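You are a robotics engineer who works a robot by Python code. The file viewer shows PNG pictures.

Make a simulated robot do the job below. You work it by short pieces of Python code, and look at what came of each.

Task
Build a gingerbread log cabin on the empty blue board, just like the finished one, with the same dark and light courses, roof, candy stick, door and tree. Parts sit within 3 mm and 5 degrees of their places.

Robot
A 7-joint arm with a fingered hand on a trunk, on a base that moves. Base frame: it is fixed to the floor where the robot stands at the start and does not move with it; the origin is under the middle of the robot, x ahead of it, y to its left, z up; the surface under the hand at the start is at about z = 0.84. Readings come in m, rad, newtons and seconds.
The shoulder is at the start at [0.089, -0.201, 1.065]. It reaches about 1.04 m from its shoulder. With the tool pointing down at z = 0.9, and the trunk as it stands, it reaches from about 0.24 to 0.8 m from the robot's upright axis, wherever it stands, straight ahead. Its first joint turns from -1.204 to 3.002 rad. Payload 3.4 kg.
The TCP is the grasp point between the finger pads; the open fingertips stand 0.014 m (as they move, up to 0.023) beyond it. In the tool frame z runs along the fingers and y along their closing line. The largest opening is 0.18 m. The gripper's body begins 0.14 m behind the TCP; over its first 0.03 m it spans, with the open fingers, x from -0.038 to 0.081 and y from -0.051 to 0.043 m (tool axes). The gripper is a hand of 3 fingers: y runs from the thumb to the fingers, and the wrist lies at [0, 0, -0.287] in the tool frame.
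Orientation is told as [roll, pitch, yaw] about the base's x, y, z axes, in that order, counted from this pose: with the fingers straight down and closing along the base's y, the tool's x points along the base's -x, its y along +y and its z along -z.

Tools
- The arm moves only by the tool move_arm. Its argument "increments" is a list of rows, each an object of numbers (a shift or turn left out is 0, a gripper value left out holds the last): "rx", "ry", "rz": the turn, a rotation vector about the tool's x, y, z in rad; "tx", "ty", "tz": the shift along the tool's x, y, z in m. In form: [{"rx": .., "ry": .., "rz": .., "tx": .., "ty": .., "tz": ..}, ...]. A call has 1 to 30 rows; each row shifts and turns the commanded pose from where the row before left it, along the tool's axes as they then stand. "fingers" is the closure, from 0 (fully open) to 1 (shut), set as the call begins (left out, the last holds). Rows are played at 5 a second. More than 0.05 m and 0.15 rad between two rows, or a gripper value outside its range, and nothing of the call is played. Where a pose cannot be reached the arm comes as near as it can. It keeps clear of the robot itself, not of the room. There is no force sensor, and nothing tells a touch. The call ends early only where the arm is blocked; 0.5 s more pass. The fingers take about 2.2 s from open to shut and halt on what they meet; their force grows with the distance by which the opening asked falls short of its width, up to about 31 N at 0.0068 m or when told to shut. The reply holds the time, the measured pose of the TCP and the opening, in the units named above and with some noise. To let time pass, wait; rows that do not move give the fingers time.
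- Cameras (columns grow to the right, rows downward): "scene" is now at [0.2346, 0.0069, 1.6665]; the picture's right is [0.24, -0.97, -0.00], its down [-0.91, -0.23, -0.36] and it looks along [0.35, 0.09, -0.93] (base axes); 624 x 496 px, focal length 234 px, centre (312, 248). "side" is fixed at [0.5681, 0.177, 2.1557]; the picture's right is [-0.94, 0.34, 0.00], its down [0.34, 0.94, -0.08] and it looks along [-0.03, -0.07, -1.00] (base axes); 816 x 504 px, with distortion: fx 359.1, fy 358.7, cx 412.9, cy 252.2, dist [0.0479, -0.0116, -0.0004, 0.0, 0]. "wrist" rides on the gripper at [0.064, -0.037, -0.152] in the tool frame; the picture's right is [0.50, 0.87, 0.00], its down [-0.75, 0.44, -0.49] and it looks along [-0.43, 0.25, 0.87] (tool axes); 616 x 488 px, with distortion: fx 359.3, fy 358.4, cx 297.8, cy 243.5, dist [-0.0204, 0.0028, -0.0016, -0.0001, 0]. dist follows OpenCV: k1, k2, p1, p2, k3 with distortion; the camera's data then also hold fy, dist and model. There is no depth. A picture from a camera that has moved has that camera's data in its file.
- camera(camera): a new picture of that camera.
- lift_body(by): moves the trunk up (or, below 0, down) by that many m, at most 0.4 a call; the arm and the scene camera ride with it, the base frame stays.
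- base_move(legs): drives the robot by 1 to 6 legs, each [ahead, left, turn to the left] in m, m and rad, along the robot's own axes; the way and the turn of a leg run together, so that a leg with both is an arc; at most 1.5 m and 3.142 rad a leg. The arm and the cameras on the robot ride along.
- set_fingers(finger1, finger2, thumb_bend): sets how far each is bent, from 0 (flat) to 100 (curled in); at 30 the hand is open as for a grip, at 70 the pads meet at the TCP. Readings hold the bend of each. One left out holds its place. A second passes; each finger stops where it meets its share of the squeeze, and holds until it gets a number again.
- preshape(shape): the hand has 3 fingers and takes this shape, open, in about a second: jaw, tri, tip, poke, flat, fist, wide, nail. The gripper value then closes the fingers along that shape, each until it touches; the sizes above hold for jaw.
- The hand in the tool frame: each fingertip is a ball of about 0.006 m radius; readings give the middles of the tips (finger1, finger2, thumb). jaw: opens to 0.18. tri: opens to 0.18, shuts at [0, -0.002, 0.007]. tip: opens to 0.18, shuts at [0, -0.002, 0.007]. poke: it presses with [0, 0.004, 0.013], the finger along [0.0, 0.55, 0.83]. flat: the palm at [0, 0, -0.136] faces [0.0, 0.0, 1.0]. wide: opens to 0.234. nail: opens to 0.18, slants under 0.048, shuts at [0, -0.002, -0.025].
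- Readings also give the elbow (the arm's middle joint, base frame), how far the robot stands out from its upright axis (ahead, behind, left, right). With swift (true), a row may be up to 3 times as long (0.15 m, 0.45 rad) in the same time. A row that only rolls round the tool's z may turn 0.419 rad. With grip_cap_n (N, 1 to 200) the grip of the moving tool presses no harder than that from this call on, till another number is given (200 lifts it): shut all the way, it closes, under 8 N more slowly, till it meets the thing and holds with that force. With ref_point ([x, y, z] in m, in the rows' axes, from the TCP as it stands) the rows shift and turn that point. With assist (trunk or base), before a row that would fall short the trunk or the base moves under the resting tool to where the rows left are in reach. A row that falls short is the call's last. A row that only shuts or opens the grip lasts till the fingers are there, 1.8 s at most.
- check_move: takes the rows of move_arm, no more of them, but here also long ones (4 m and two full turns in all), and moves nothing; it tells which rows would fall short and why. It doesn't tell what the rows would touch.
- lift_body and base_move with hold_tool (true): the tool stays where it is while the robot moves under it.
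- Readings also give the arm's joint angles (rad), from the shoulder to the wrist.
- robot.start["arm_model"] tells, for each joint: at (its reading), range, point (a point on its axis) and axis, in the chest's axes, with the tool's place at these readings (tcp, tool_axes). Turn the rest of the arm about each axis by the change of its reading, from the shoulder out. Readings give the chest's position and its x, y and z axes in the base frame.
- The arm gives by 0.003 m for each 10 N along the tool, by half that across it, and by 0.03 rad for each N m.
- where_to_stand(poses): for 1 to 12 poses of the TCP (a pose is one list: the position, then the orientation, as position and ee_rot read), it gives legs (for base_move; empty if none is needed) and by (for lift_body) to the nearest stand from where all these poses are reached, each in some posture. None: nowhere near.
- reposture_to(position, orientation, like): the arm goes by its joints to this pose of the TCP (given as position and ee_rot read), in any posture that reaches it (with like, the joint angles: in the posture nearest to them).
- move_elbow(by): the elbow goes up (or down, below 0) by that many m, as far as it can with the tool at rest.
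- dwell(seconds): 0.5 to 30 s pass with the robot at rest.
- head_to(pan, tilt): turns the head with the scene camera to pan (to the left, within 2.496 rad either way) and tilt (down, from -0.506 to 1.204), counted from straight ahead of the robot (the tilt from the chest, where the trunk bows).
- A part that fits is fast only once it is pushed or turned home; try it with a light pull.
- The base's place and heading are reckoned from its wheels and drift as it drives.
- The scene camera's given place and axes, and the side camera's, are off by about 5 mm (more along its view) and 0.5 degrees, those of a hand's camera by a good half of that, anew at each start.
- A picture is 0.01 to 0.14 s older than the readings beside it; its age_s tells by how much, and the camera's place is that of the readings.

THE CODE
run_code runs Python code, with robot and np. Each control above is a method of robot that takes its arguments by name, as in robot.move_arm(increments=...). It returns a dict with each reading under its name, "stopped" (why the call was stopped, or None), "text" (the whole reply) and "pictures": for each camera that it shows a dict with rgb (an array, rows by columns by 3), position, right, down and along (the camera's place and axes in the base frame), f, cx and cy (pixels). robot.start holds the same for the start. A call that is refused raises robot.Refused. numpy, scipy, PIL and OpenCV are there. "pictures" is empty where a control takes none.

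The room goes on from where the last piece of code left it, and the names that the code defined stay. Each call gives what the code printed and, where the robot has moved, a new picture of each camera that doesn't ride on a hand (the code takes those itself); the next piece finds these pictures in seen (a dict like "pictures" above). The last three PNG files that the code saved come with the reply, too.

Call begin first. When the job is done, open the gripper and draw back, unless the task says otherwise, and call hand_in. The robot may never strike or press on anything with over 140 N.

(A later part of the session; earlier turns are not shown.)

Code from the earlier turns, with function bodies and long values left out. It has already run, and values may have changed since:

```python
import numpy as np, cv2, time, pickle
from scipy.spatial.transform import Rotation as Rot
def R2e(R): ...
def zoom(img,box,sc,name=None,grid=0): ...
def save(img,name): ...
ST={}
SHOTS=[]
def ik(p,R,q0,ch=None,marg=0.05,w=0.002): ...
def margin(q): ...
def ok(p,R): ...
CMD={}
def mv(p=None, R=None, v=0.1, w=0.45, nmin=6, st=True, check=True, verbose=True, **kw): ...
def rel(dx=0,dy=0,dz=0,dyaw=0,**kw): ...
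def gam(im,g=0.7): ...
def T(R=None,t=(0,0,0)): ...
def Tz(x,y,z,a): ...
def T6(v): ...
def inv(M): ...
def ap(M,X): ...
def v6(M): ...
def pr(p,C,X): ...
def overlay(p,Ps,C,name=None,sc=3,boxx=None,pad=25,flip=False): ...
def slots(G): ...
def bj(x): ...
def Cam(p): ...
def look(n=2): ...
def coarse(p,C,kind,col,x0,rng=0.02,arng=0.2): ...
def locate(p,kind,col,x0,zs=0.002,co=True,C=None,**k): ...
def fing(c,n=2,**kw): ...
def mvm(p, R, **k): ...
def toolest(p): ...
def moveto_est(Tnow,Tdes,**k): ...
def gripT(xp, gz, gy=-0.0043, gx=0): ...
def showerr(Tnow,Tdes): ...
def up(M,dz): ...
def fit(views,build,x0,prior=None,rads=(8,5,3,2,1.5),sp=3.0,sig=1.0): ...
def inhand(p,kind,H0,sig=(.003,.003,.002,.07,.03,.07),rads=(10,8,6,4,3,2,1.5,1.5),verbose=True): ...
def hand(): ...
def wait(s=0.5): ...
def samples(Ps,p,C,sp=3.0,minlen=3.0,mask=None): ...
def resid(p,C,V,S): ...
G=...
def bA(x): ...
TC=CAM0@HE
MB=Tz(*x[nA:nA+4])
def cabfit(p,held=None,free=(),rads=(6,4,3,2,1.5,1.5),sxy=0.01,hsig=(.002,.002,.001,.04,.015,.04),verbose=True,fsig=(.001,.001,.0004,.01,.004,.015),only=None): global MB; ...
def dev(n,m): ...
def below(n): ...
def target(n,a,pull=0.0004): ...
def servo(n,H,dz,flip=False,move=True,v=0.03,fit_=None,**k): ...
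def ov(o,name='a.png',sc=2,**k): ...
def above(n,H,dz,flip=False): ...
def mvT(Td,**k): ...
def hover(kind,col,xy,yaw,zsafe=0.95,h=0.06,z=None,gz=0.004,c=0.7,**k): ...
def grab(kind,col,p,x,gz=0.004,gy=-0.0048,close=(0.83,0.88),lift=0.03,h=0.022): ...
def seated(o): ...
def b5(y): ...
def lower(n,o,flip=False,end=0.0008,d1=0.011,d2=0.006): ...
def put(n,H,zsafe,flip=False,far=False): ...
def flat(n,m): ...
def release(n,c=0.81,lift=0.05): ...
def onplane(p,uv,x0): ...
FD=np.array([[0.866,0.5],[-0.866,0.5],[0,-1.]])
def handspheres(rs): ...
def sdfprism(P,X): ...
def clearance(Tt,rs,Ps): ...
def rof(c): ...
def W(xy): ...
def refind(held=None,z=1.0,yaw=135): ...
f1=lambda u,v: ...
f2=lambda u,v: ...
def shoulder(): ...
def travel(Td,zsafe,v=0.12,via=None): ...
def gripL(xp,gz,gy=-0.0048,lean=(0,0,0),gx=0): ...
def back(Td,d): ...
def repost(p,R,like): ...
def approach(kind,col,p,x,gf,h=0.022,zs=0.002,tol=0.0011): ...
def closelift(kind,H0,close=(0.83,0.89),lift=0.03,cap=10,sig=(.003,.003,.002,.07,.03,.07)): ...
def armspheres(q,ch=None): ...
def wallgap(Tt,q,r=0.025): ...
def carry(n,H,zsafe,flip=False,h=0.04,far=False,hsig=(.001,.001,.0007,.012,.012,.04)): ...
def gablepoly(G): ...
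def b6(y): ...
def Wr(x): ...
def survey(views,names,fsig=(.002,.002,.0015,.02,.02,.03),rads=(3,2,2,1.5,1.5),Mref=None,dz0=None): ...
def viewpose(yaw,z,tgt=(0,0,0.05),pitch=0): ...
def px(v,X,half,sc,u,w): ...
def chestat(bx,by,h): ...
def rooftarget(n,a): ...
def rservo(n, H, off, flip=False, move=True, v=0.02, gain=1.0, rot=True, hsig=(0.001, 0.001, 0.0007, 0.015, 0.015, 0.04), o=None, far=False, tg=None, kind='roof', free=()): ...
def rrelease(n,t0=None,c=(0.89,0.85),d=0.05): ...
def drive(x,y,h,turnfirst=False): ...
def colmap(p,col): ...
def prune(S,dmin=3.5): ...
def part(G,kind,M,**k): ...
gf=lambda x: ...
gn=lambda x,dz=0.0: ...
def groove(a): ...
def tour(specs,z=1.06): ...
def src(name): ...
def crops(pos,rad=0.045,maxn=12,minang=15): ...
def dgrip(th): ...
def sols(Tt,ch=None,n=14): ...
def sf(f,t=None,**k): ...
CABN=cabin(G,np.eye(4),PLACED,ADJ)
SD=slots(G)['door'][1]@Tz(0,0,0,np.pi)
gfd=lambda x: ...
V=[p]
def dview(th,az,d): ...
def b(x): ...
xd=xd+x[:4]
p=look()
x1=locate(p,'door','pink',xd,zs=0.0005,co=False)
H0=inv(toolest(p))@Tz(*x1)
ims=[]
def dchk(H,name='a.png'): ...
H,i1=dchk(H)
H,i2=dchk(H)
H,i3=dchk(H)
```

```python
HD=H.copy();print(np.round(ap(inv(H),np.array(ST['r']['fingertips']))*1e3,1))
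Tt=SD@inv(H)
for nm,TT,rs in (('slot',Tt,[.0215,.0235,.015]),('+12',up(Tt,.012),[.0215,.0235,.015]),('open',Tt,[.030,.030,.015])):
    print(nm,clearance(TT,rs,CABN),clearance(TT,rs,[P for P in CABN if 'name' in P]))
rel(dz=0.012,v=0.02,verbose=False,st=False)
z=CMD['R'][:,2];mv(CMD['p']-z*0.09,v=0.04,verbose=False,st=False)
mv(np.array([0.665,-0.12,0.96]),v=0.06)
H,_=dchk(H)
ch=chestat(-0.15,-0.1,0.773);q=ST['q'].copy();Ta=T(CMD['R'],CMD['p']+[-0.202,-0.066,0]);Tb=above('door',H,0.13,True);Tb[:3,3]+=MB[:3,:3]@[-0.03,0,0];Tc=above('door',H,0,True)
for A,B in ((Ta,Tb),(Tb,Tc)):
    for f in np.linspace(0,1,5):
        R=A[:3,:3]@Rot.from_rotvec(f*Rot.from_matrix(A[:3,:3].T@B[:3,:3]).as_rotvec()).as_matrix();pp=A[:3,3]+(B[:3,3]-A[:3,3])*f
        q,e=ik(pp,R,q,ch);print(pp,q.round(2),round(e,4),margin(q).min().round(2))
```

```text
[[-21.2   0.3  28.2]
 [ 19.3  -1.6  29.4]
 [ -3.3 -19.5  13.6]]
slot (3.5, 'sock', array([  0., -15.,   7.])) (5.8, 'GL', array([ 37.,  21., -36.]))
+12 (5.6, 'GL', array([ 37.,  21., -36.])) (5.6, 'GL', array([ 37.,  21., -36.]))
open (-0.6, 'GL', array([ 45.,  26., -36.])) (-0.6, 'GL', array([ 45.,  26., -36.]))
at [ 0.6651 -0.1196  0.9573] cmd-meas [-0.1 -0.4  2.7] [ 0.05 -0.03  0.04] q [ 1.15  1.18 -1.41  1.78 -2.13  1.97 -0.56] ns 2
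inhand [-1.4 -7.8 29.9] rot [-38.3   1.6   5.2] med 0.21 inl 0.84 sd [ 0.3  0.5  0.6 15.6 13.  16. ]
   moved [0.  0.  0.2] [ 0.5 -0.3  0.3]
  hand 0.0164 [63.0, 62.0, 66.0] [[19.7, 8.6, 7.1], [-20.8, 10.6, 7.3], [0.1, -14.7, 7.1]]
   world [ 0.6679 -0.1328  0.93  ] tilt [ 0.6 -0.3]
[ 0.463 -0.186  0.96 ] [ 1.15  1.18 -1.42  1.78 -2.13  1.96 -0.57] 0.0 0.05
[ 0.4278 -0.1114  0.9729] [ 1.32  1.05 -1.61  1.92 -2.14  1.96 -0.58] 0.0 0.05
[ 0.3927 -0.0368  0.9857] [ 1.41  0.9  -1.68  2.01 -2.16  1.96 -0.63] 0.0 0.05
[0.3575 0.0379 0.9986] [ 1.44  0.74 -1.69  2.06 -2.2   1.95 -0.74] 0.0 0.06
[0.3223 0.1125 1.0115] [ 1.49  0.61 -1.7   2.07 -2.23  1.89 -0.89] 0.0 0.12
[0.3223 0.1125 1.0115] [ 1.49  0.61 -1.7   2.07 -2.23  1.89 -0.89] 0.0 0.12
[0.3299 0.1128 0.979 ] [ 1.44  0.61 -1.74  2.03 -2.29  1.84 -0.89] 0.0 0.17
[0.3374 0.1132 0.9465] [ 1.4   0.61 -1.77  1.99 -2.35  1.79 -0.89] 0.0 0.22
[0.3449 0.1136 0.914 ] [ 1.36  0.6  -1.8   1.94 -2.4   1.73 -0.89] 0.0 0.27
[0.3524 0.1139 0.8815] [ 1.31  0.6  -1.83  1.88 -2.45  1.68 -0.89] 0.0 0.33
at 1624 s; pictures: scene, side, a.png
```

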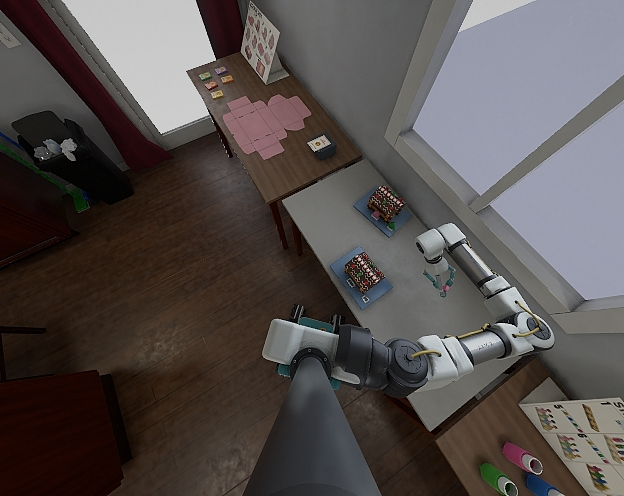

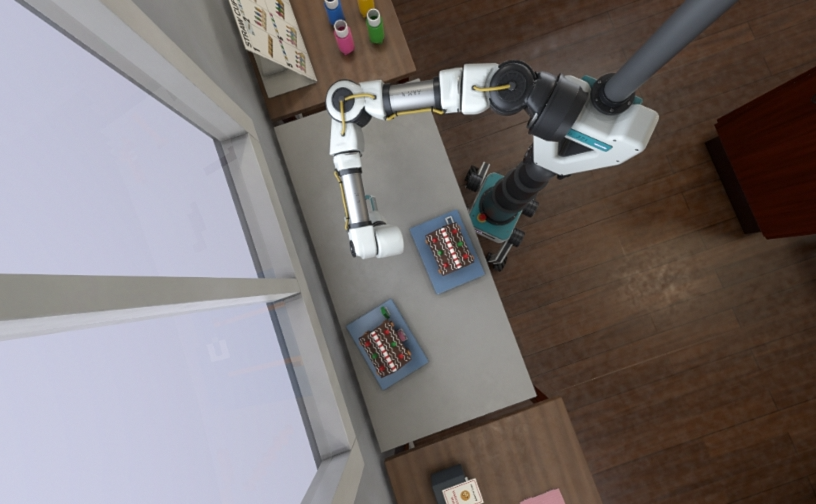

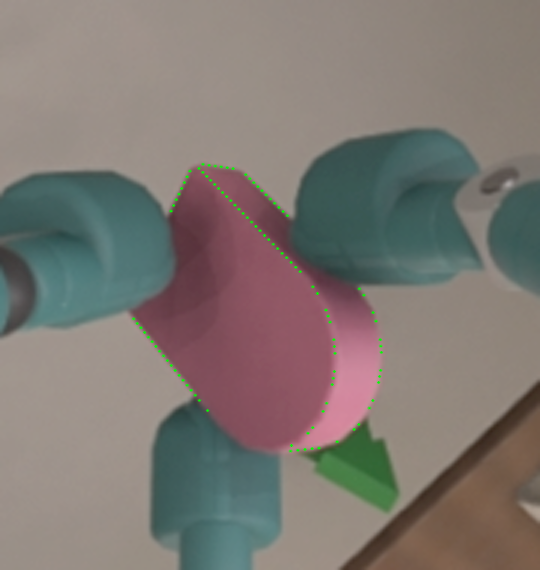

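```python
q=look();S=handspheres([.0215,.0235,.015]);im=cv2.resize(q['rgb'],None,fx=2,fy=2,interpolation=cv2.INTER_CUBIC)
Xc=ap(inv(TC),S[:,:3])
for s,xc in zip(S,Xc):
    if s[2]<-0.08: continue
    n=xc/np.linalg.norm(xc);a=np.cross(n,[0,1,0]);a/=np.linalg.norm(a);b_=np.cross(n,a)
    ring=xc+s[3]*(np.cos(np.linspace(0,6.28,20))[:,None]*a+np.sin(np.linspace(0,6.28,20))[:,None]*b_)
    uv=pr(q,np.eye(4),ring);cv2.polylines(im,[np.int32(uv*2+.5)],True,(255,255,0),1)
save(im[200:760,100:1200],'a.png')
CN=[P for P in CABN if 'name' in P]
def dtw(dl,dy): return SD@T(None,(0,0,0.004))@T(Rot.from_rotvec([np.radians(dl),0,np.radians(dy)]).as_matrix())@T(None,(0,0,-0.004))
for dl in (0,1.5,3):
    for dy in (0,1.5,3):
        Tt=up(dtw(dl,dy),0.001)@inv(H);print(dl,dy,clearance(Tt,[.026,.029,.016],CN)[:2],clearance(Tt,[.026,.029,.016],CABN)[:2])
```

```text
0 0 (1.4, 'GL') (1.4, 'GL')
0 1.5 (2.6, 'GL') (2.6, 'GL')
0 3 (3.7, 'GL') (3.7, 'GL')
1.5 0 (3.0, 'GL') (3.0, 'GL')
1.5 1.5 (4.2, 'GL') (4.2, 'GL')
1.5 3 (5.4, 'GL') (4.3, 'sock')
3 0 (4.6, 'GL') (4.1, 'sock')
3 1.5 (5.8, 'GL') (4.2, 'sock')
3 3 (7.0, 'GL') (4.2, 'sock')
at 1624 s; pictures: a.png
```

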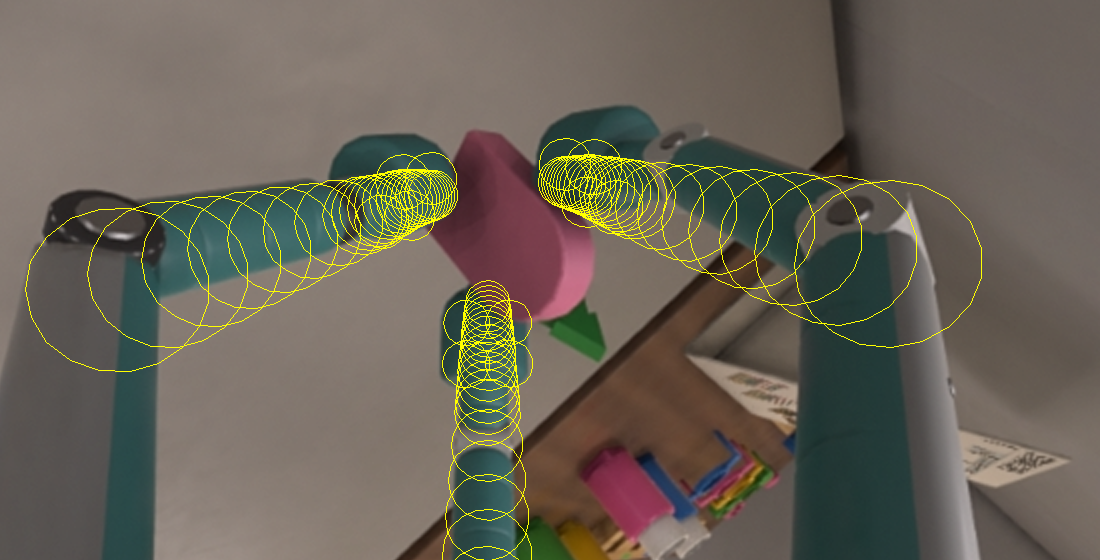

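```python
def rayT(p,uv):
    K=np.array([[p['f'],0,p['cx']],[0,p['fy'],p['cy']],[0,0,1]]);n=cv2.undistortPoints(np.array([[uv]],float),K,np.array(p['dist'],float))[0,0]
    return TC[:3,:3]@np.r_[n,1]
def onplane(p,uv,i,hw):
    d=np.r_[FD[i],0];t=np.array([-d[1],d[0],0]);c=TC[:3,3];s=np.sign(c@t);r=rayT(p,uv);X=c+r*(s*hw-c@t)/(r@t);return np.round(np.array([X@d,X[2]])*1e3,1)
print(FD)
for hw in (0.005,0.006,0.007): print('f1 distal',hw,onplane(q,(390,170),0,hw))
for hw in (0.007,0.008,0.009): print('f1 knuckle',hw,onplane(q,(475,205),0,hw),'thumb',onplane(q,(102.5,211),2,hw))
print('thumb ring',onplane(q,(222,202),2,0))
save(gam(zoom(q['rgb'],(300,130,540,270),5),0.7),'a.png');save(gam(zoom(q['rgb'],(60,140,300,280),5),0.7),'b.png');save(gam(zoom(q['rgb'],(240,220,350,488),4),0.7),'c.png')
```

```text
[[ 0.866  0.5  ]
 [-0.866  0.5  ]
 [ 0.    -1.   ]]
f1 distal 0.005 [ 48.7 -16.4]
f1 distal 0.006 [ 48.6 -18.8]
f1 distal 0.007 [ 48.4 -21.1]
f1 knuckle 0.007 [ 61.  -69.7] thumb [ 60.3 -71.4]
f1 knuckle 0.008 [ 60.6 -71.2] thumb [ 59.8 -72.9]
f1 knuckle 0.009 [ 60.2 -72.8] thumb [ 59.4 -74.3]
thumb ring [ 33.3 -20. ]
at 1624 s; pictures: a.png, b.png, c.png
```

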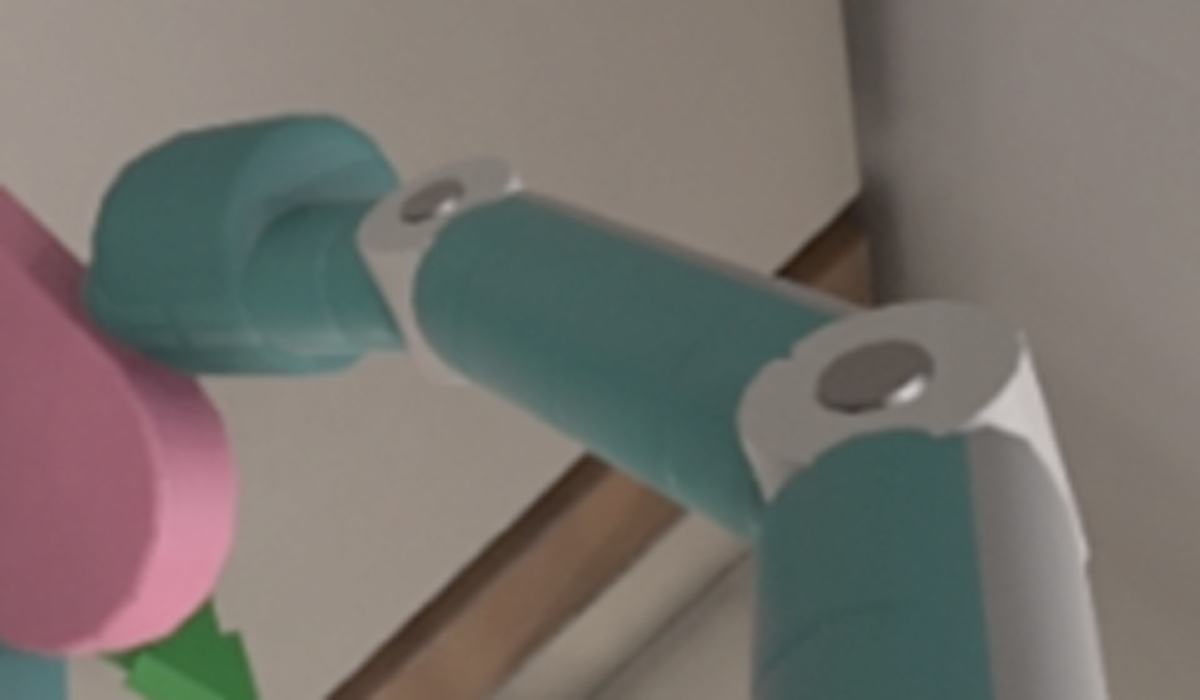

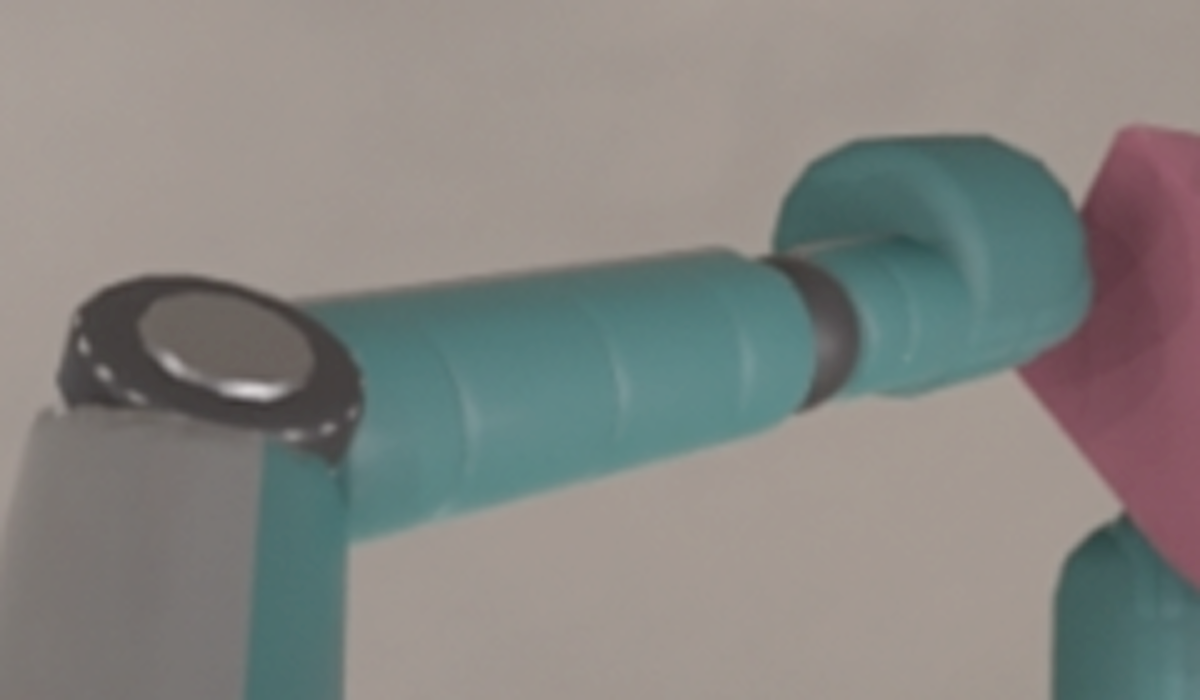

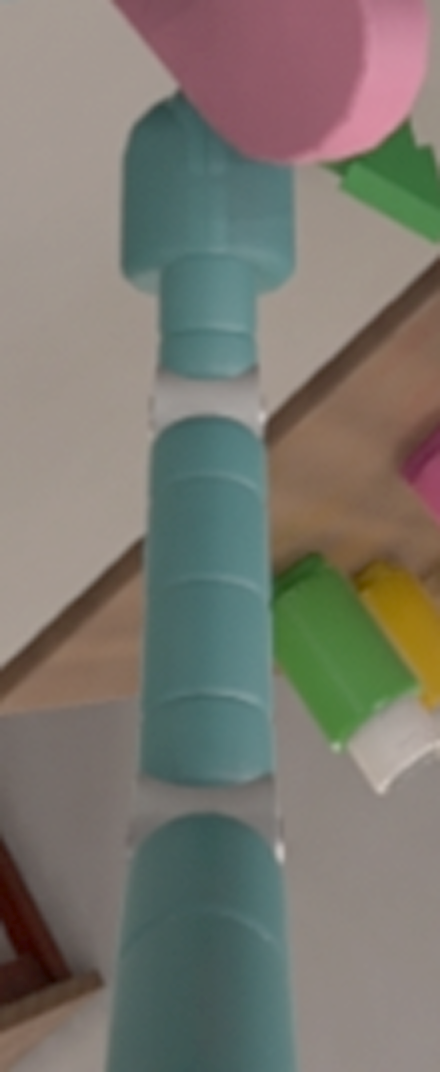

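```python
handspheres_old=handspheres
def handspheres(rs):
    out=[]
    for i,(d,r) in enumerate(zip(FD,np.broadcast_to(rs,3))):
        tip=np.array([r,.007])
        if i<2: J=np.array([r+.027-0.15*(r-.0215),-.020-0.15*(r-.0215)]);K=np.array([.0605+0.45*(r-.0215),-.071])
        else: K=np.array([.060+0.45*(r-.015),-.072]);J=tip+(K-tip)*0.36
        u=(J-tip)/np.linalg.norm(J-tip);P=lambda v:np.r_[d*v[0],v[1]]
        out.append([*P(tip),.006])
        n1=P(np.array([-u[1],u[0]]));n2=np.array([-d[1],d[0],0])
        for s,rr in ((.005,.0035),(.009,.0055),(.014,.0055)):
            for a in np.arange(10)*np.pi/5: out.append([*(P(tip+u*s)+rr*(np.cos(a)*n1+np.sin(a)*n2)),.005])
        ch=np.array([[*tip,.006],[*J,.007],[*K,.0085],[.035,-.15,.013]])
        for a,b in zip(ch[:-1],ch[1:]):
            for f in np.linspace(0,1,14): c=a+(b-a)*f;out.append([*P(c),c[2]])
        for s in(-1,1):
            if i<2: out.append([*(P(J)+s*.002*n2),.007])
            out.append([*(P(K)+s*.003*n2),.009])
    for z in(-.15,-.18,-.22,-.26): out.append([0,0,z,.05])
    out.append([.066,-.036,-.165,.025])
    return np.array(out)
def handov(q,rs,name='a.png'):
    S=handspheres(rs);m=np.zeros((q['rgb'].shape[0]*2,q['rgb'].shape[1]*2),np.uint8);im=gam(cv2.resize(q['rgb'],None,fx=2,fy=2,interpolation=cv2.INTER_CUBIC),0.7)
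    for s,xc in zip(S,ap(inv(TC),S[:,:3])):
        if s[2]<-0.11: continue
        n=xc/np.linalg.norm(xc);a=np.cross(n,[0,1,0]);a/=np.linalg.norm(a);b_=np.cross(n,a)
        ring=xc+s[3]*(np.cos(np.linspace(0,6.28,20))[:,None]*a+np.sin(np.linspace(0,6.28,20))[:,None]*b_)
        cv2.fillPoly(m,[np.int32(pr(q,np.eye(4),ring)*2+.5)],1)
    cv2.drawContours(im,cv2.findContours(m,cv2.RETR_LIST,cv2.CHAIN_APPROX_NONE)[0],-1,(255,255,0),1);save(im[200:960,100:1200],name)
handov(q,[.0215,.0235,.015]);handov(V[0],[.0405,.0405,.015],'b.png')
for dl in (0,3,6):
    for dy in (0,3,5.5):
        Tt=up(dtw(dl,dy),0.001)@inv(H);print(dl,dy,'closed',clearance(Tt,[.0215,.0235,.015],CN),'+12',clearance(up(Tt,.011),[.0215,.0235,.015],CN)[:2],'open',clearance(Tt,[.026,.029,.016],CN),clearance(Tt,[.026,.029,.016],[P for P in CABN if 'name' not in P])[:2])
```

```text
0 0 closed (-2.2, 'GL', array([ 44.,  26., -32.])) +12 (-3.5, 'GL') open (-4.0, 'GL', array([ 47.,  27., -32.])) (4.3, 'sock')
0 3 closed (0.2, 'GL', array([ 44.,  26., -32.])) +12 (-2.4, 'GL') open (-2.2, 'GL', array([ 47.,  27., -28.])) (4.4, 'sock')
0 5.5 closed (1.9, 'GL', array([ 44.,  25., -28.])) +12 (-1.2, 'GL') open (-0.5, 'GR', array([-49.,  28., -29.])) (4.5, 'sock')
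3 0 closed (1.0, 'GL', array([ 44.,  25., -28.])) +12 (-2.2, 'GL') open (-1.4, 'GL', array([ 47.,  27., -28.])) (4.1, 'sock')
3 3 closed (3.0, 'GL', array([ 44.,  25., -28.])) +12 (-0.8, 'GL') open (0.8, 'GL', array([ 47.,  27., -28.])) (4.2, 'sock')
3 5.5 closed (4.8, 'GL', array([ 44.,  25., -28.])) +12 (0.6, 'GL') open (2.6, 'GR', array([-48.,  28., -25.])) (4.3, 'sock')
6 0 closed (3.8, 'GL', array([ 44.,  25., -28.])) +12 (-0.5, 'GL') open (1.7, 'GL', array([ 47.,  27., -28.])) (4.0, 'board')
6 3 closed (6.0, 'GL', array([ 44.,  25., -28.])) +12 (1.1, 'GL') open (3.5, 'GL', array([ 44.,  28., -21.])) (4.0, 'board')
6 5.5 closed (7.6, 'GL', array([ 41.,  26., -20.])) +12 (2.6, 'GL') open (4.5, 'GR', array([-47.,  29., -21.])) (3.9, 'board')
at 1624 s; pictures: a.png, b.png
```

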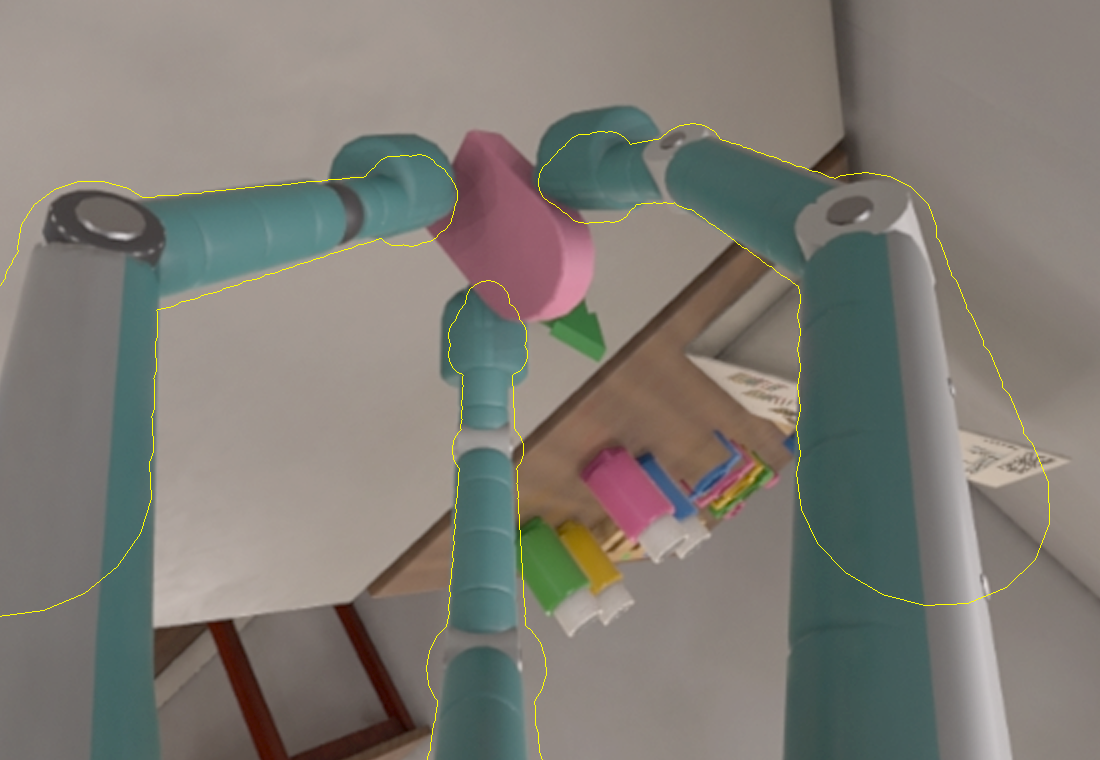

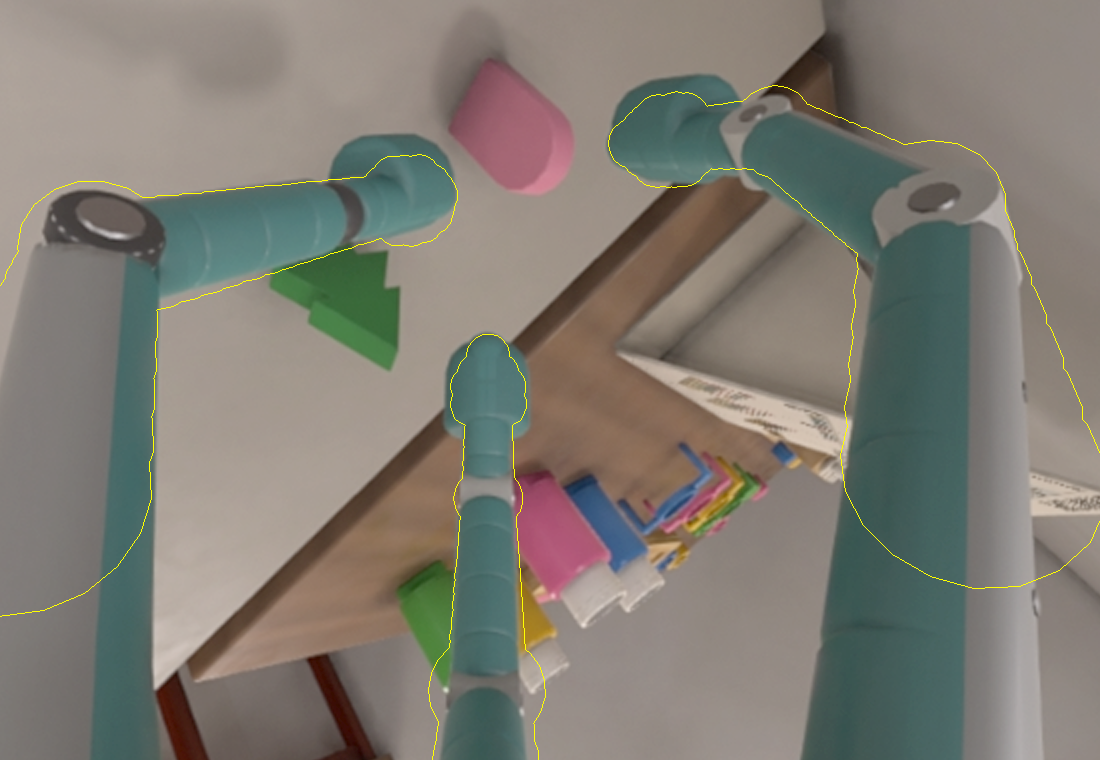

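```python
_hs2=handspheres
def handspheres(rs,flat=None):
    out=[]
    for i,(d,r) in enumerate(zip(FD,np.broadcast_to(rs,3))):
        tip=np.array([r,.007])
        if i<2: J=np.array([r+.027-0.30*(r-.0215),-.020-0.25*(r-.0215)]);K=np.array([.0605+0.33*(r-.0215),-.071])
        else:
            K=np.array([.060+0.40*(r-.015),-.072])
            if flat is not None: tip,K=np.array(flat[0]),np.array(flat[1])
            J=tip+(K-tip)*0.36
        u=(J-tip)/np.linalg.norm(J-tip);P=lambda v:np.r_[d*v[0],v[1]]
        out.append([*P(tip),.006])
        n1=P(np.array([-u[1],u[0]]));n2=np.array([-d[1],d[0],0])
        for s,rr,o in ((.002,.003,.002),(.006,.006,.003),(.011,.0065,.004),(.015,.0065,.004)):
            for a in np.arange(10)*np.pi/5: out.append([*(P(tip+u*s)+o*n1+rr*(0.9*np.cos(a)*n1+np.sin(a)*n2)),.005])
        ch=np.array([[*tip,.006],[*J,.007],[*K,.0085],[.035,-.15,.013]])
        for a,b in zip(ch[:-1],ch[1:]):
            for f in np.linspace(0,1,14): c=a+(b-a)*f;out.append([*P(c),c[2]])
        for s in(-1,1):
            if i<2: out.append([*(P(J)+s*.002*n2),.007])
            out.append([*(P(K)+s*.003*n2),.009])
    for z in(-.15,-.18,-.22,-.26): out.append([0,0,z,.05])
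    out.append([.066,-.036,-.165,.025])
    return np.array(out)
handov(q,[.0215,.0235,.015]);handov(V[0],[.0405,.0405,.015],'b.png')
def clr(Tt,S,Ps):
    X=ap(Tt,S[:,:3]);best=(9,)
    for P in Ps:
        d=sdfprism(P,X)-S[:,3];i=d.argmin()
        if d[i]<best[0]: best=(d[i],P.get('name',P['tag']),np.round(S[i,:3]*1e3))
    return (round(float(best[0])*1e3,1),)+best[1:]
FT=((.135,-.025),(.105,-.09))
SD0=slots(G)['door'][1]
for th in (55,60,65,70):
  for gz in (0.028,0.032):
    Tt=SD0@gripL([0,0,0,0],gz,gy=0.0115,lean=(-np.radians(th),0,0));S1=handspheres([.023,.023,.1],FT);S2=handspheres([.032,.032,.1],FT)
    print(th,gz,clr(Tt,S1,CABN),clr(up(Tt,.012),S1,CABN)[:2],clr(Tt,S2,CABN)[:2],'lowest',round((ap(Tt,S2[:,:3])[:,2]-S2[:,3]).min(),3))
Ts=MB@SD0@gripL([0,0,0,0],0.03,gy=0.0115,lean=(-np.radians(62),0,0));print(Ts[:3,3],np.degrees(R2e(Ts[:3,:3])))
for st in [(-0.15,-0.1,0.773),(-0.25,-0.1,0.773),(-0.3,0.0,0.773),(-0.3,0.15,0.4),(-0.4,0.2,0.0)]:
    print(st)
    for s in sols(Ts,chestat(*st),8): print('  ',s)
```

```text
55 0.028 (8.4, 'sock', array([24., 20.,  6.])) (10.2, 'L1F') (8.6, 'S0L') lowest 0.013
55 0.032 (10.2, 'L1F', array([-20.,  12.,   7.])) (10.6, 'L2F') (8.6, 'S0L') lowest 0.017
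60 0.028 (8.0, 'sock', array([24., 20.,  6.])) (10.2, 'L1F') (8.2, 'sock') lowest 0.012
60 0.032 (10.2, 'L1F', array([-20.,  12.,   7.])) (10.6, 'L1F') (8.3, 'S0L') lowest 0.016
65 0.028 (7.4, 'sock', array([27., 23.,  3.])) (10.1, 'L1F') (7.8, 'sock') lowest 0.011
65 0.032 (10.1, 'L1F', array([-25.,  12.,   8.])) (10.4, 'L2F') (7.9, 'S0L') lowest 0.015
70 0.028 (6.8, 'sock', array([27., 23.,  3.])) (10.0, 'L1F') (7.3, 'sock') lowest 0.01
70 0.032 (10.0, 'L1F', array([-25.,  12.,   8.])) (10.3, 'L2F') (7.6, 'S0L') lowest 0.014
[0.364  0.112  0.8966] [-62.0614  -0.0502  92.5694]
(-0.15, -0.1, 0.773)
   (0, array([ 1.44,  0.29, -2.25,  1.86, -2.56,  1.86,  2.59]), np.float64(0.15))
   (1, array([ 1.44,  0.29, -2.25,  1.86, -2.56,  1.86,  2.59]), np.float64(0.15))
   (2, array([ 0.11,  0.34, -0.66,  2.1 ,  2.4 ,  1.71,  1.23]), np.float64(0.29))
   (4, array([ 0.33,  0.47, -1.2 ,  1.86, -0.58, -1.86, -1.37]), np.float64(0.15))
   (5, array([-0.23, -0.25, -0.17,  2.13,  2.1 ,  1.1 ,  0.8 ]), np.float64(0.15))
   (6, array([ 0.18,  0.37, -1.  ,  1.83, -0.74, -1.74, -1.52]), np.float64(0.26))
   (7, array([ 0.01,  0.24, -0.55,  2.11,  2.32,  1.6 ,  1.13]), np.float64(0.4))
(-0.25, -0.1, 0.773)
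   (0, array([ 1.44,  0.5 , -2.18,  1.77, -2.71,  1.69,  2.38]), np.float64(0.15))
   (1, array([ 0.08,  0.26, -0.34,  1.98,  2.46,  1.43,  1.05]), np.float64(0.4))
   (4, array([ 0.36,  0.56, -0.76,  1.94,  2.71,  1.67,  1.4 ]), np.float64(0.15))
   (6, array([-0.05, -0.25,  0.07,  2.  ,  2.29,  0.99,  0.64]), np.float64(0.15))
   (7, array([-0.05, -0.25,  0.07,  2.  ,  2.29,  0.99,  0.64]), np.float64(0.15))
(-0.3, 0.0, 0.773)
   (2, array([ 0.22,  0.81, -0.96,  1.89, -0.44, -1.52, -1.35]), np.float64(0.48))
   (3, array([-0.1 , -0.25,  0.37,  2.07,  2.62,  0.84,  0.34]), np.float64(0.15))
   (4, array([ 0.12,  0.72, -0.8 ,  1.88, -0.51, -1.48, -1.46]), np.float64(0.53))
   (5, array([ 0.  ,  0.56, -0.58,  1.86, -0.62, -1.38, -1.63]), np.float64(0.63))
   (6, array([ 1.35,  0.86, -2.42,  1.99,  0.07, -1.64, -0.58]), np.float64(0.15))
(-0.3, 0.15, 0.4)
   (6, array([ 0.47,  0.91, -1.31,  1.91, -0.43, -1.29, -1.31]), np.float64(0.6))
(-0.4, 0.2, 0.0)
   (1, array([ 0.99,  0.54, -1.74,  1.45, -0.23, -0.9 , -1.3 ]), np.float64(0.83))
   (3, array([ 0.55,  0.39, -1.03,  1.43, -0.35, -0.82, -1.87]), np.float64(0.8))
   (5, array([ 1.11,  0.54, -1.91,  1.45, -0.2 , -0.91, -1.18]), np.float64(0.66))
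   (6, array([ 0.95,  0.54, -1.67,  1.45, -0.25, -0.9 , -1.36]), np.float64(0.9))
at 1624 s; pictures: a.png, b.png
```

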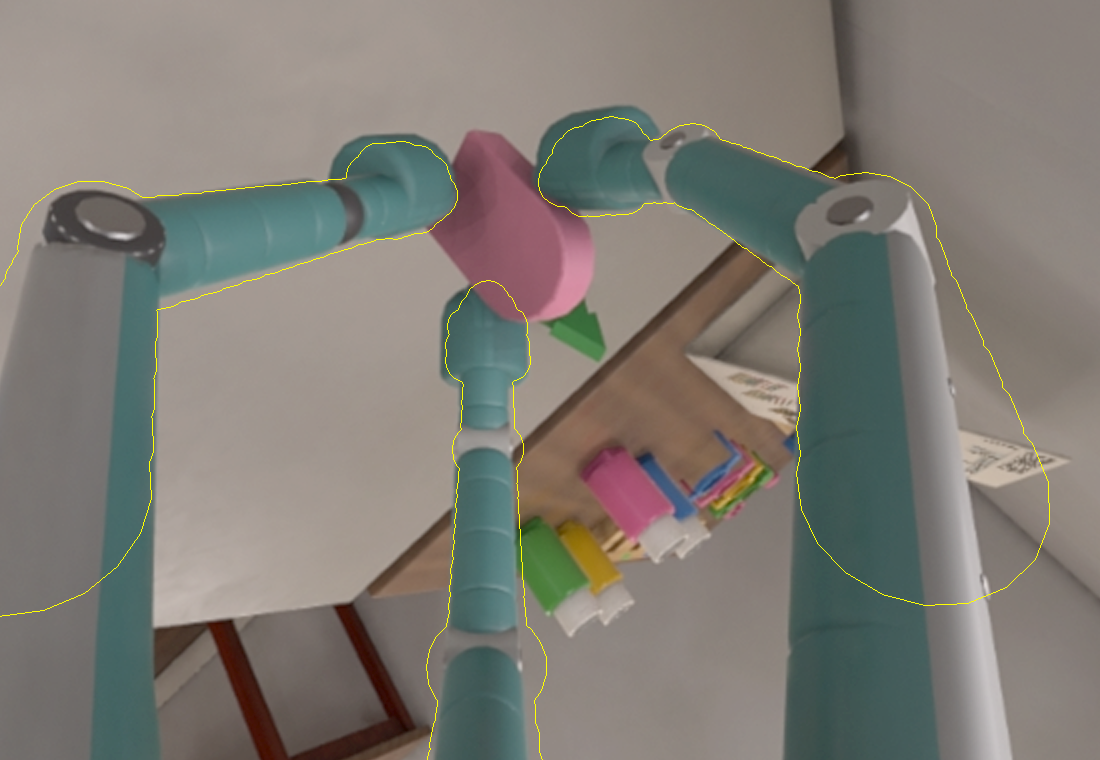

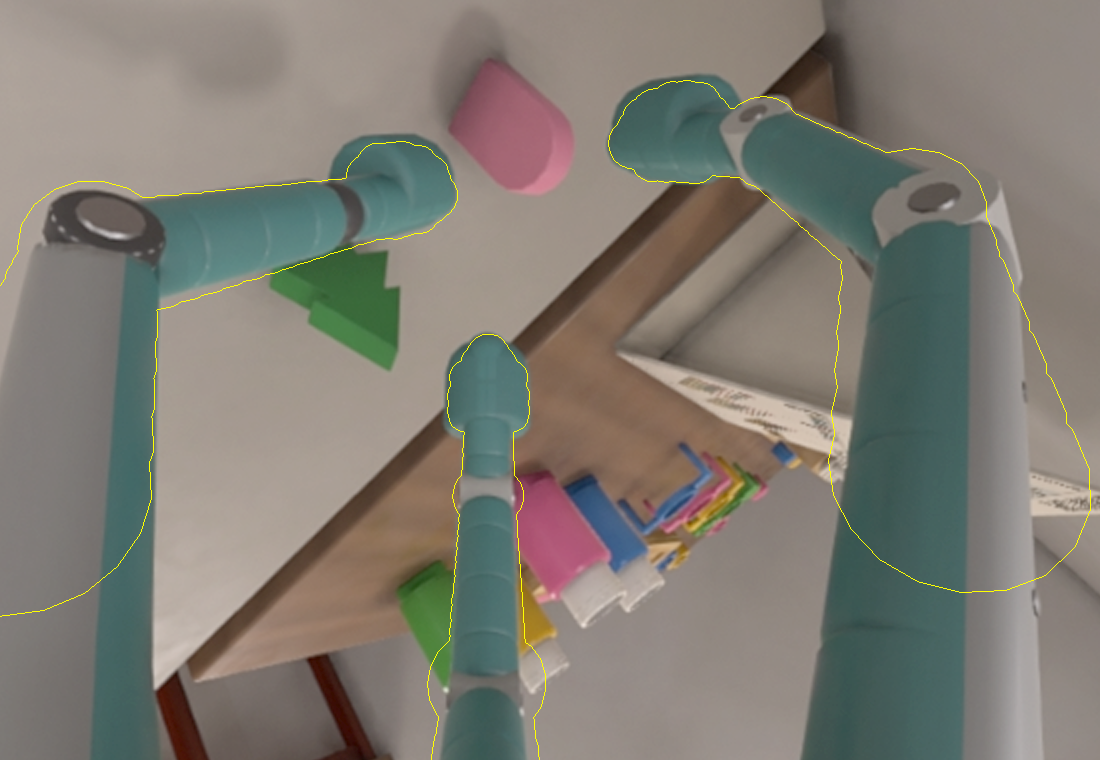

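```python
drive(-0.15,-0.10,0.773)
H,_=dchk(H)
xs=np.array([0.44,-0.16,0.8405,np.radians(-87.4)])
Tq=up(Tz(*xs),0.05)@inv(H);print(Tq[:3,3],ok(Tq[:3,3],Tq[:3,:3]),ik(Tq[:3,3],Tq[:3,:3],ST['q']))
```

```text
base [-0.1536, -0.0982, 0.771] tcp [ 0.4588 -0.1887  0.9587] settle 3 chest [-0.1447, -0.1, 1.3512]
inhand [-1.4 -7.7 29.8] rot [-37.9   1.4   5.8] med 0.15 inl 0.88 sd [ 0.3  0.5  0.6 15.2 12.9 13.8]
   moved [ 0.  -0.   0.2] [ 0.4 -0.3  0.5]
  hand 0.0164 [63.0, 62.0, 66.0] [[19.7, 8.6, 7.1], [-20.8, 10.6, 7.3], [0.1, -14.7, 7.1]]
   world [ 0.4618 -0.2016  0.9301] tilt [ 1.  -0.6]
[ 0.4278 -0.1581  0.9188] every row is in reach (array([ 1.0401,  1.4832, -1.5731,  2.3226, -2.6519,  1.3946, -1.2142]), np.float64(2.6943261739360128e-05))
at 1627 s; pictures: scene, side, a.png
```

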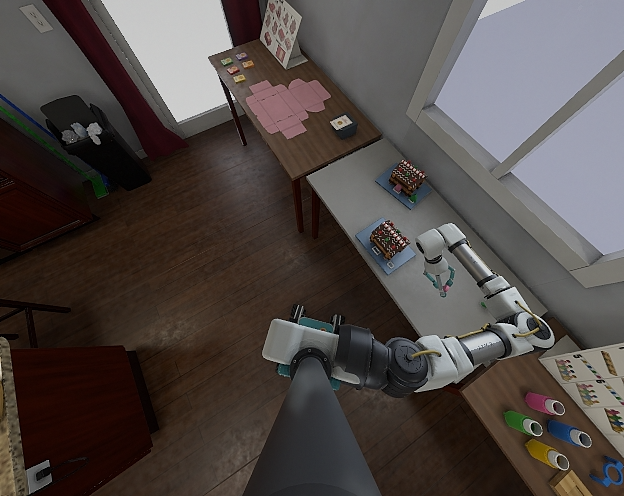

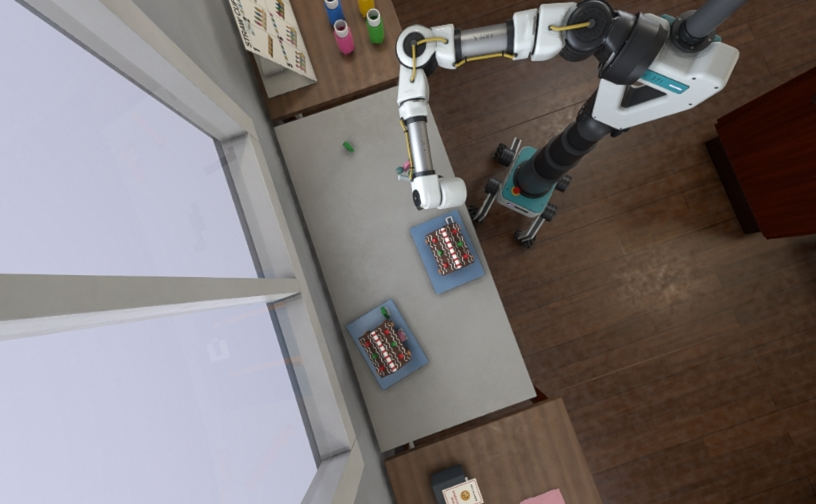

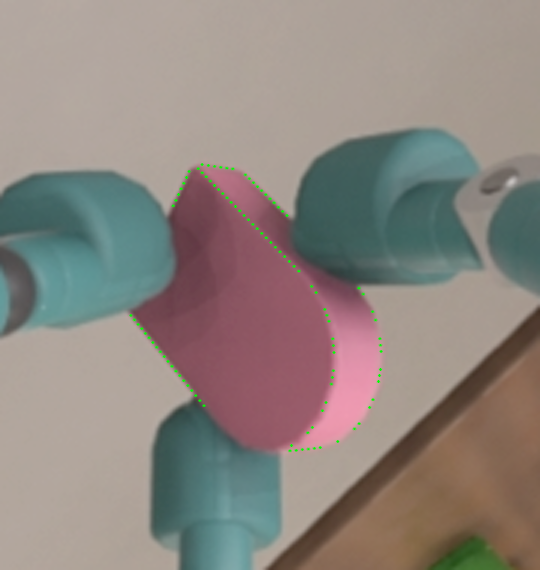

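```python
Hm=HD@T6(0.5*v6(inv(HD)@H))
xs=np.array([0.46,-0.16,0.8405,np.radians(-87.4)])
Tq=up(Tz(*xs),0.05)@inv(Hm);mv(Tq[:3,3],Tq[:3,:3],v=0.05,w=0.25)
Tq=up(Tz(*xs),0.012)@inv(Hm);mv(Tq[:3,3],Tq[:3,:3],v=0.025)
H,_=dchk(Hm);p=look();save(p['rgb'],'w.png')
MB_=MB.copy()
o=cabfit(p,('door',H),rads=(25,18,12,8,5),only=['board'],sxy=0.02);o=cabfit(p,('door',H),rads=(6,4,3,2,1.5,1.5));ov(o,'b.png');MB=MB_
```

```text
at [ 0.4482 -0.1566  0.9192] cmd-meas [-0.6 -1.5 -0.4] [0.14 0.09 0.14] q [ 1.06  1.48 -1.57  2.29 -2.64  1.39 -1.25] ns 2
at [ 0.4469 -0.1584  0.8818] cmd-meas [ 0.7  0.3 -1. ] [0.14 0.09 0.14] q [ 1.    1.42 -1.6   2.23 -2.72  1.35 -1.19] ns 3
inhand [-1.5 -7.9 30.5] rot [-39.4   1.8   4.3] med 0.19 inl 0.98 sd [ 0.3  0.5  0.6 16.4 13.3 13.4]
   moved [ 0.1  0.2 -0.5] [-1.   0.6 -0.9]
  hand 0.0164 [63.0, 62.0, 66.0] [[19.7, 8.6, 7.1], [-20.8, 10.6, 7.3], [0.1, -14.7, 7.1]]
   world [ 0.4594 -0.1608  0.8531] tilt [-0.9  0.3]
cab [0.4258 0.1148 0.8533] yaw 2.57 tilt [0. 0.] med 9.00 inl 0.00 n 0
  H [-1.5 -7.9 30.5] [-39.4   1.8   4.3]
cab [0.4258 0.1148 0.8533] yaw 2.57 tilt [0. 0.] med 0.16 inl 0.99 n 83
  H [-1.5 -7.9 30.5] [-39.5   1.9   4.2]
at 1637 s; pictures: scene, side, a.png, w.png, b.png
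```

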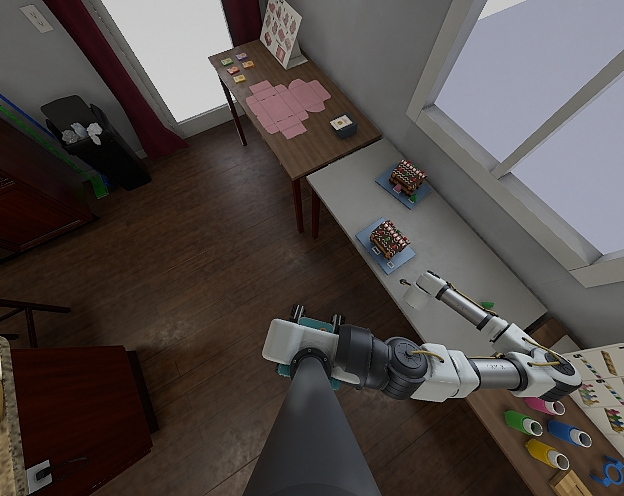

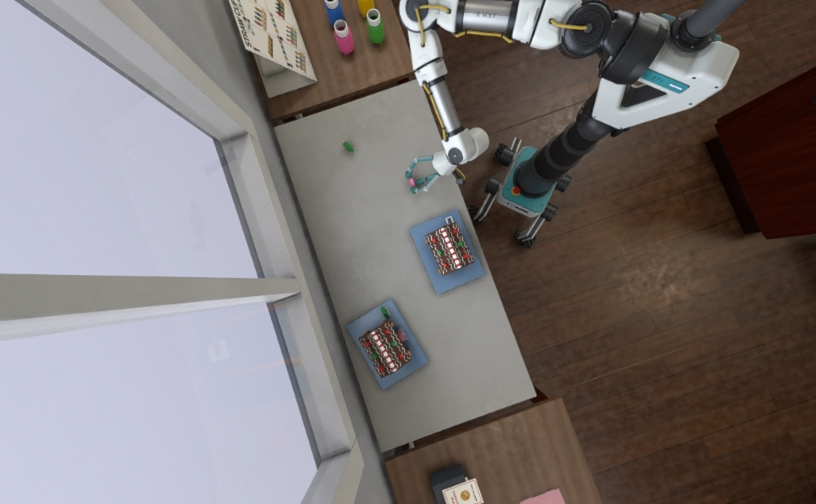

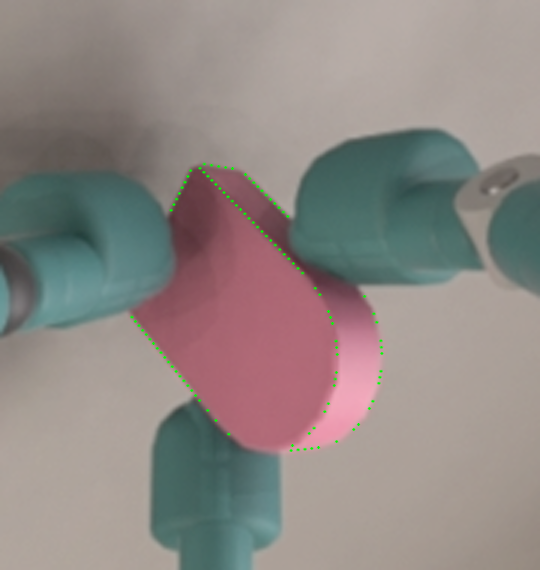

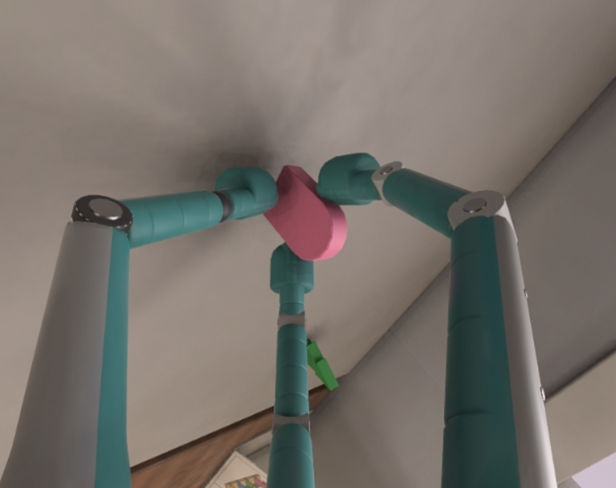

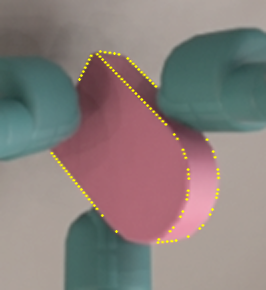

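```python
Hm=HD.copy()
rel(dz=-0.009,v=0.008,verbose=False)
for i in range(4):
    H,_=dchk(Hm);zb=(toolest(SHOTS[-1])@Hm)[2,3];print('zb',round(zb,4),'cmd-meas',np.round((CMD['p']-ST['p'])*1e3,1))
    if zb<0.8408: break
    rel(dz=-min(0.002,max(0.0007,0.8*(zb-0.8402))),v=0.004,verbose=False,nmin=4)
```

```text
inhand [-1.4 -8.3 30.4] rot [-40.    2.1   4.3] med 0.20 inl 0.96 sd [ 0.3  0.5  0.6 17.  13.8 13.7]
   moved [-0.  -0.1 -0.4] [-1.1  0.6 -0.4]
  hand 0.0164 [63.0, 62.0, 66.0] [[19.7, 8.6, 7.1], [-20.8, 10.6, 7.3], [0.1, -14.7, 7.1]]
   world [ 0.4588 -0.1596  0.8432] tilt [-1.5  0.7]
zb 0.8436 cmd-meas [ 1.3 -0.8 -0.3]
inhand [-1.5 -8.  30.6] rot [-39.8   2.    4.2] med 0.17 inl 0.96 sd [ 0.3  0.5  0.6 17.1 13.6 13.8]
   moved [ 0.1  0.2 -0.5] [-0.9  0.5 -0.5]
  hand 0.0164 [63.0, 62.0, 66.0] [[19.7, 8.6, 7.1], [-20.8, 10.6, 7.3], [0.1, -14.7, 7.1]]
   world [ 0.4591 -0.1605  0.8405] tilt [-1.3  0.7]
zb 0.841 cmd-meas [1.3 0.  0.4]
inhand [-1.4 -8.1 30.4] rot [-39.8   2.1   4.3] med 0.18 inl 0.98 sd [ 0.3  0.5  0.6 17.  13.7 13.8]
   moved [ 0.   0.1 -0.4] [-0.9  0.5 -0.4]
  hand 0.0164 [63.0, 62.0, 66.0] [[19.7, 8.6, 7.1], [-20.8, 10.6, 7.3], [0.1, -14.7, 7.1]]
   world [ 0.4589 -0.1604  0.8405] tilt [-1.3  0.6]
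zb 0.8409 cmd-meas [ 1.3  0.  -0.2]
inhand [-1.6 -7.8 30.9] rot [-39.4   2.    4. ] med 0.19 inl 0.97 sd [ 0.3  0.5  0.6 15.6 12.7 13.9]
   moved [ 0.2  0.6 -0.6] [-0.5  0.5 -0.7]
  hand 0.0164 [63.0, 62.0, 66.0] [[19.7, 8.6, 7.1], [-20.8, 10.6, 7.3], [0.1, -14.7, 7.1]]
   world [ 0.4587 -0.1592  0.8391] tilt [-0.8  0.7]
zb 0.8397 cmd-meas [ 1.5 -0.9  0.5]
at 1646 s; pictures: scene, side, a.png
```

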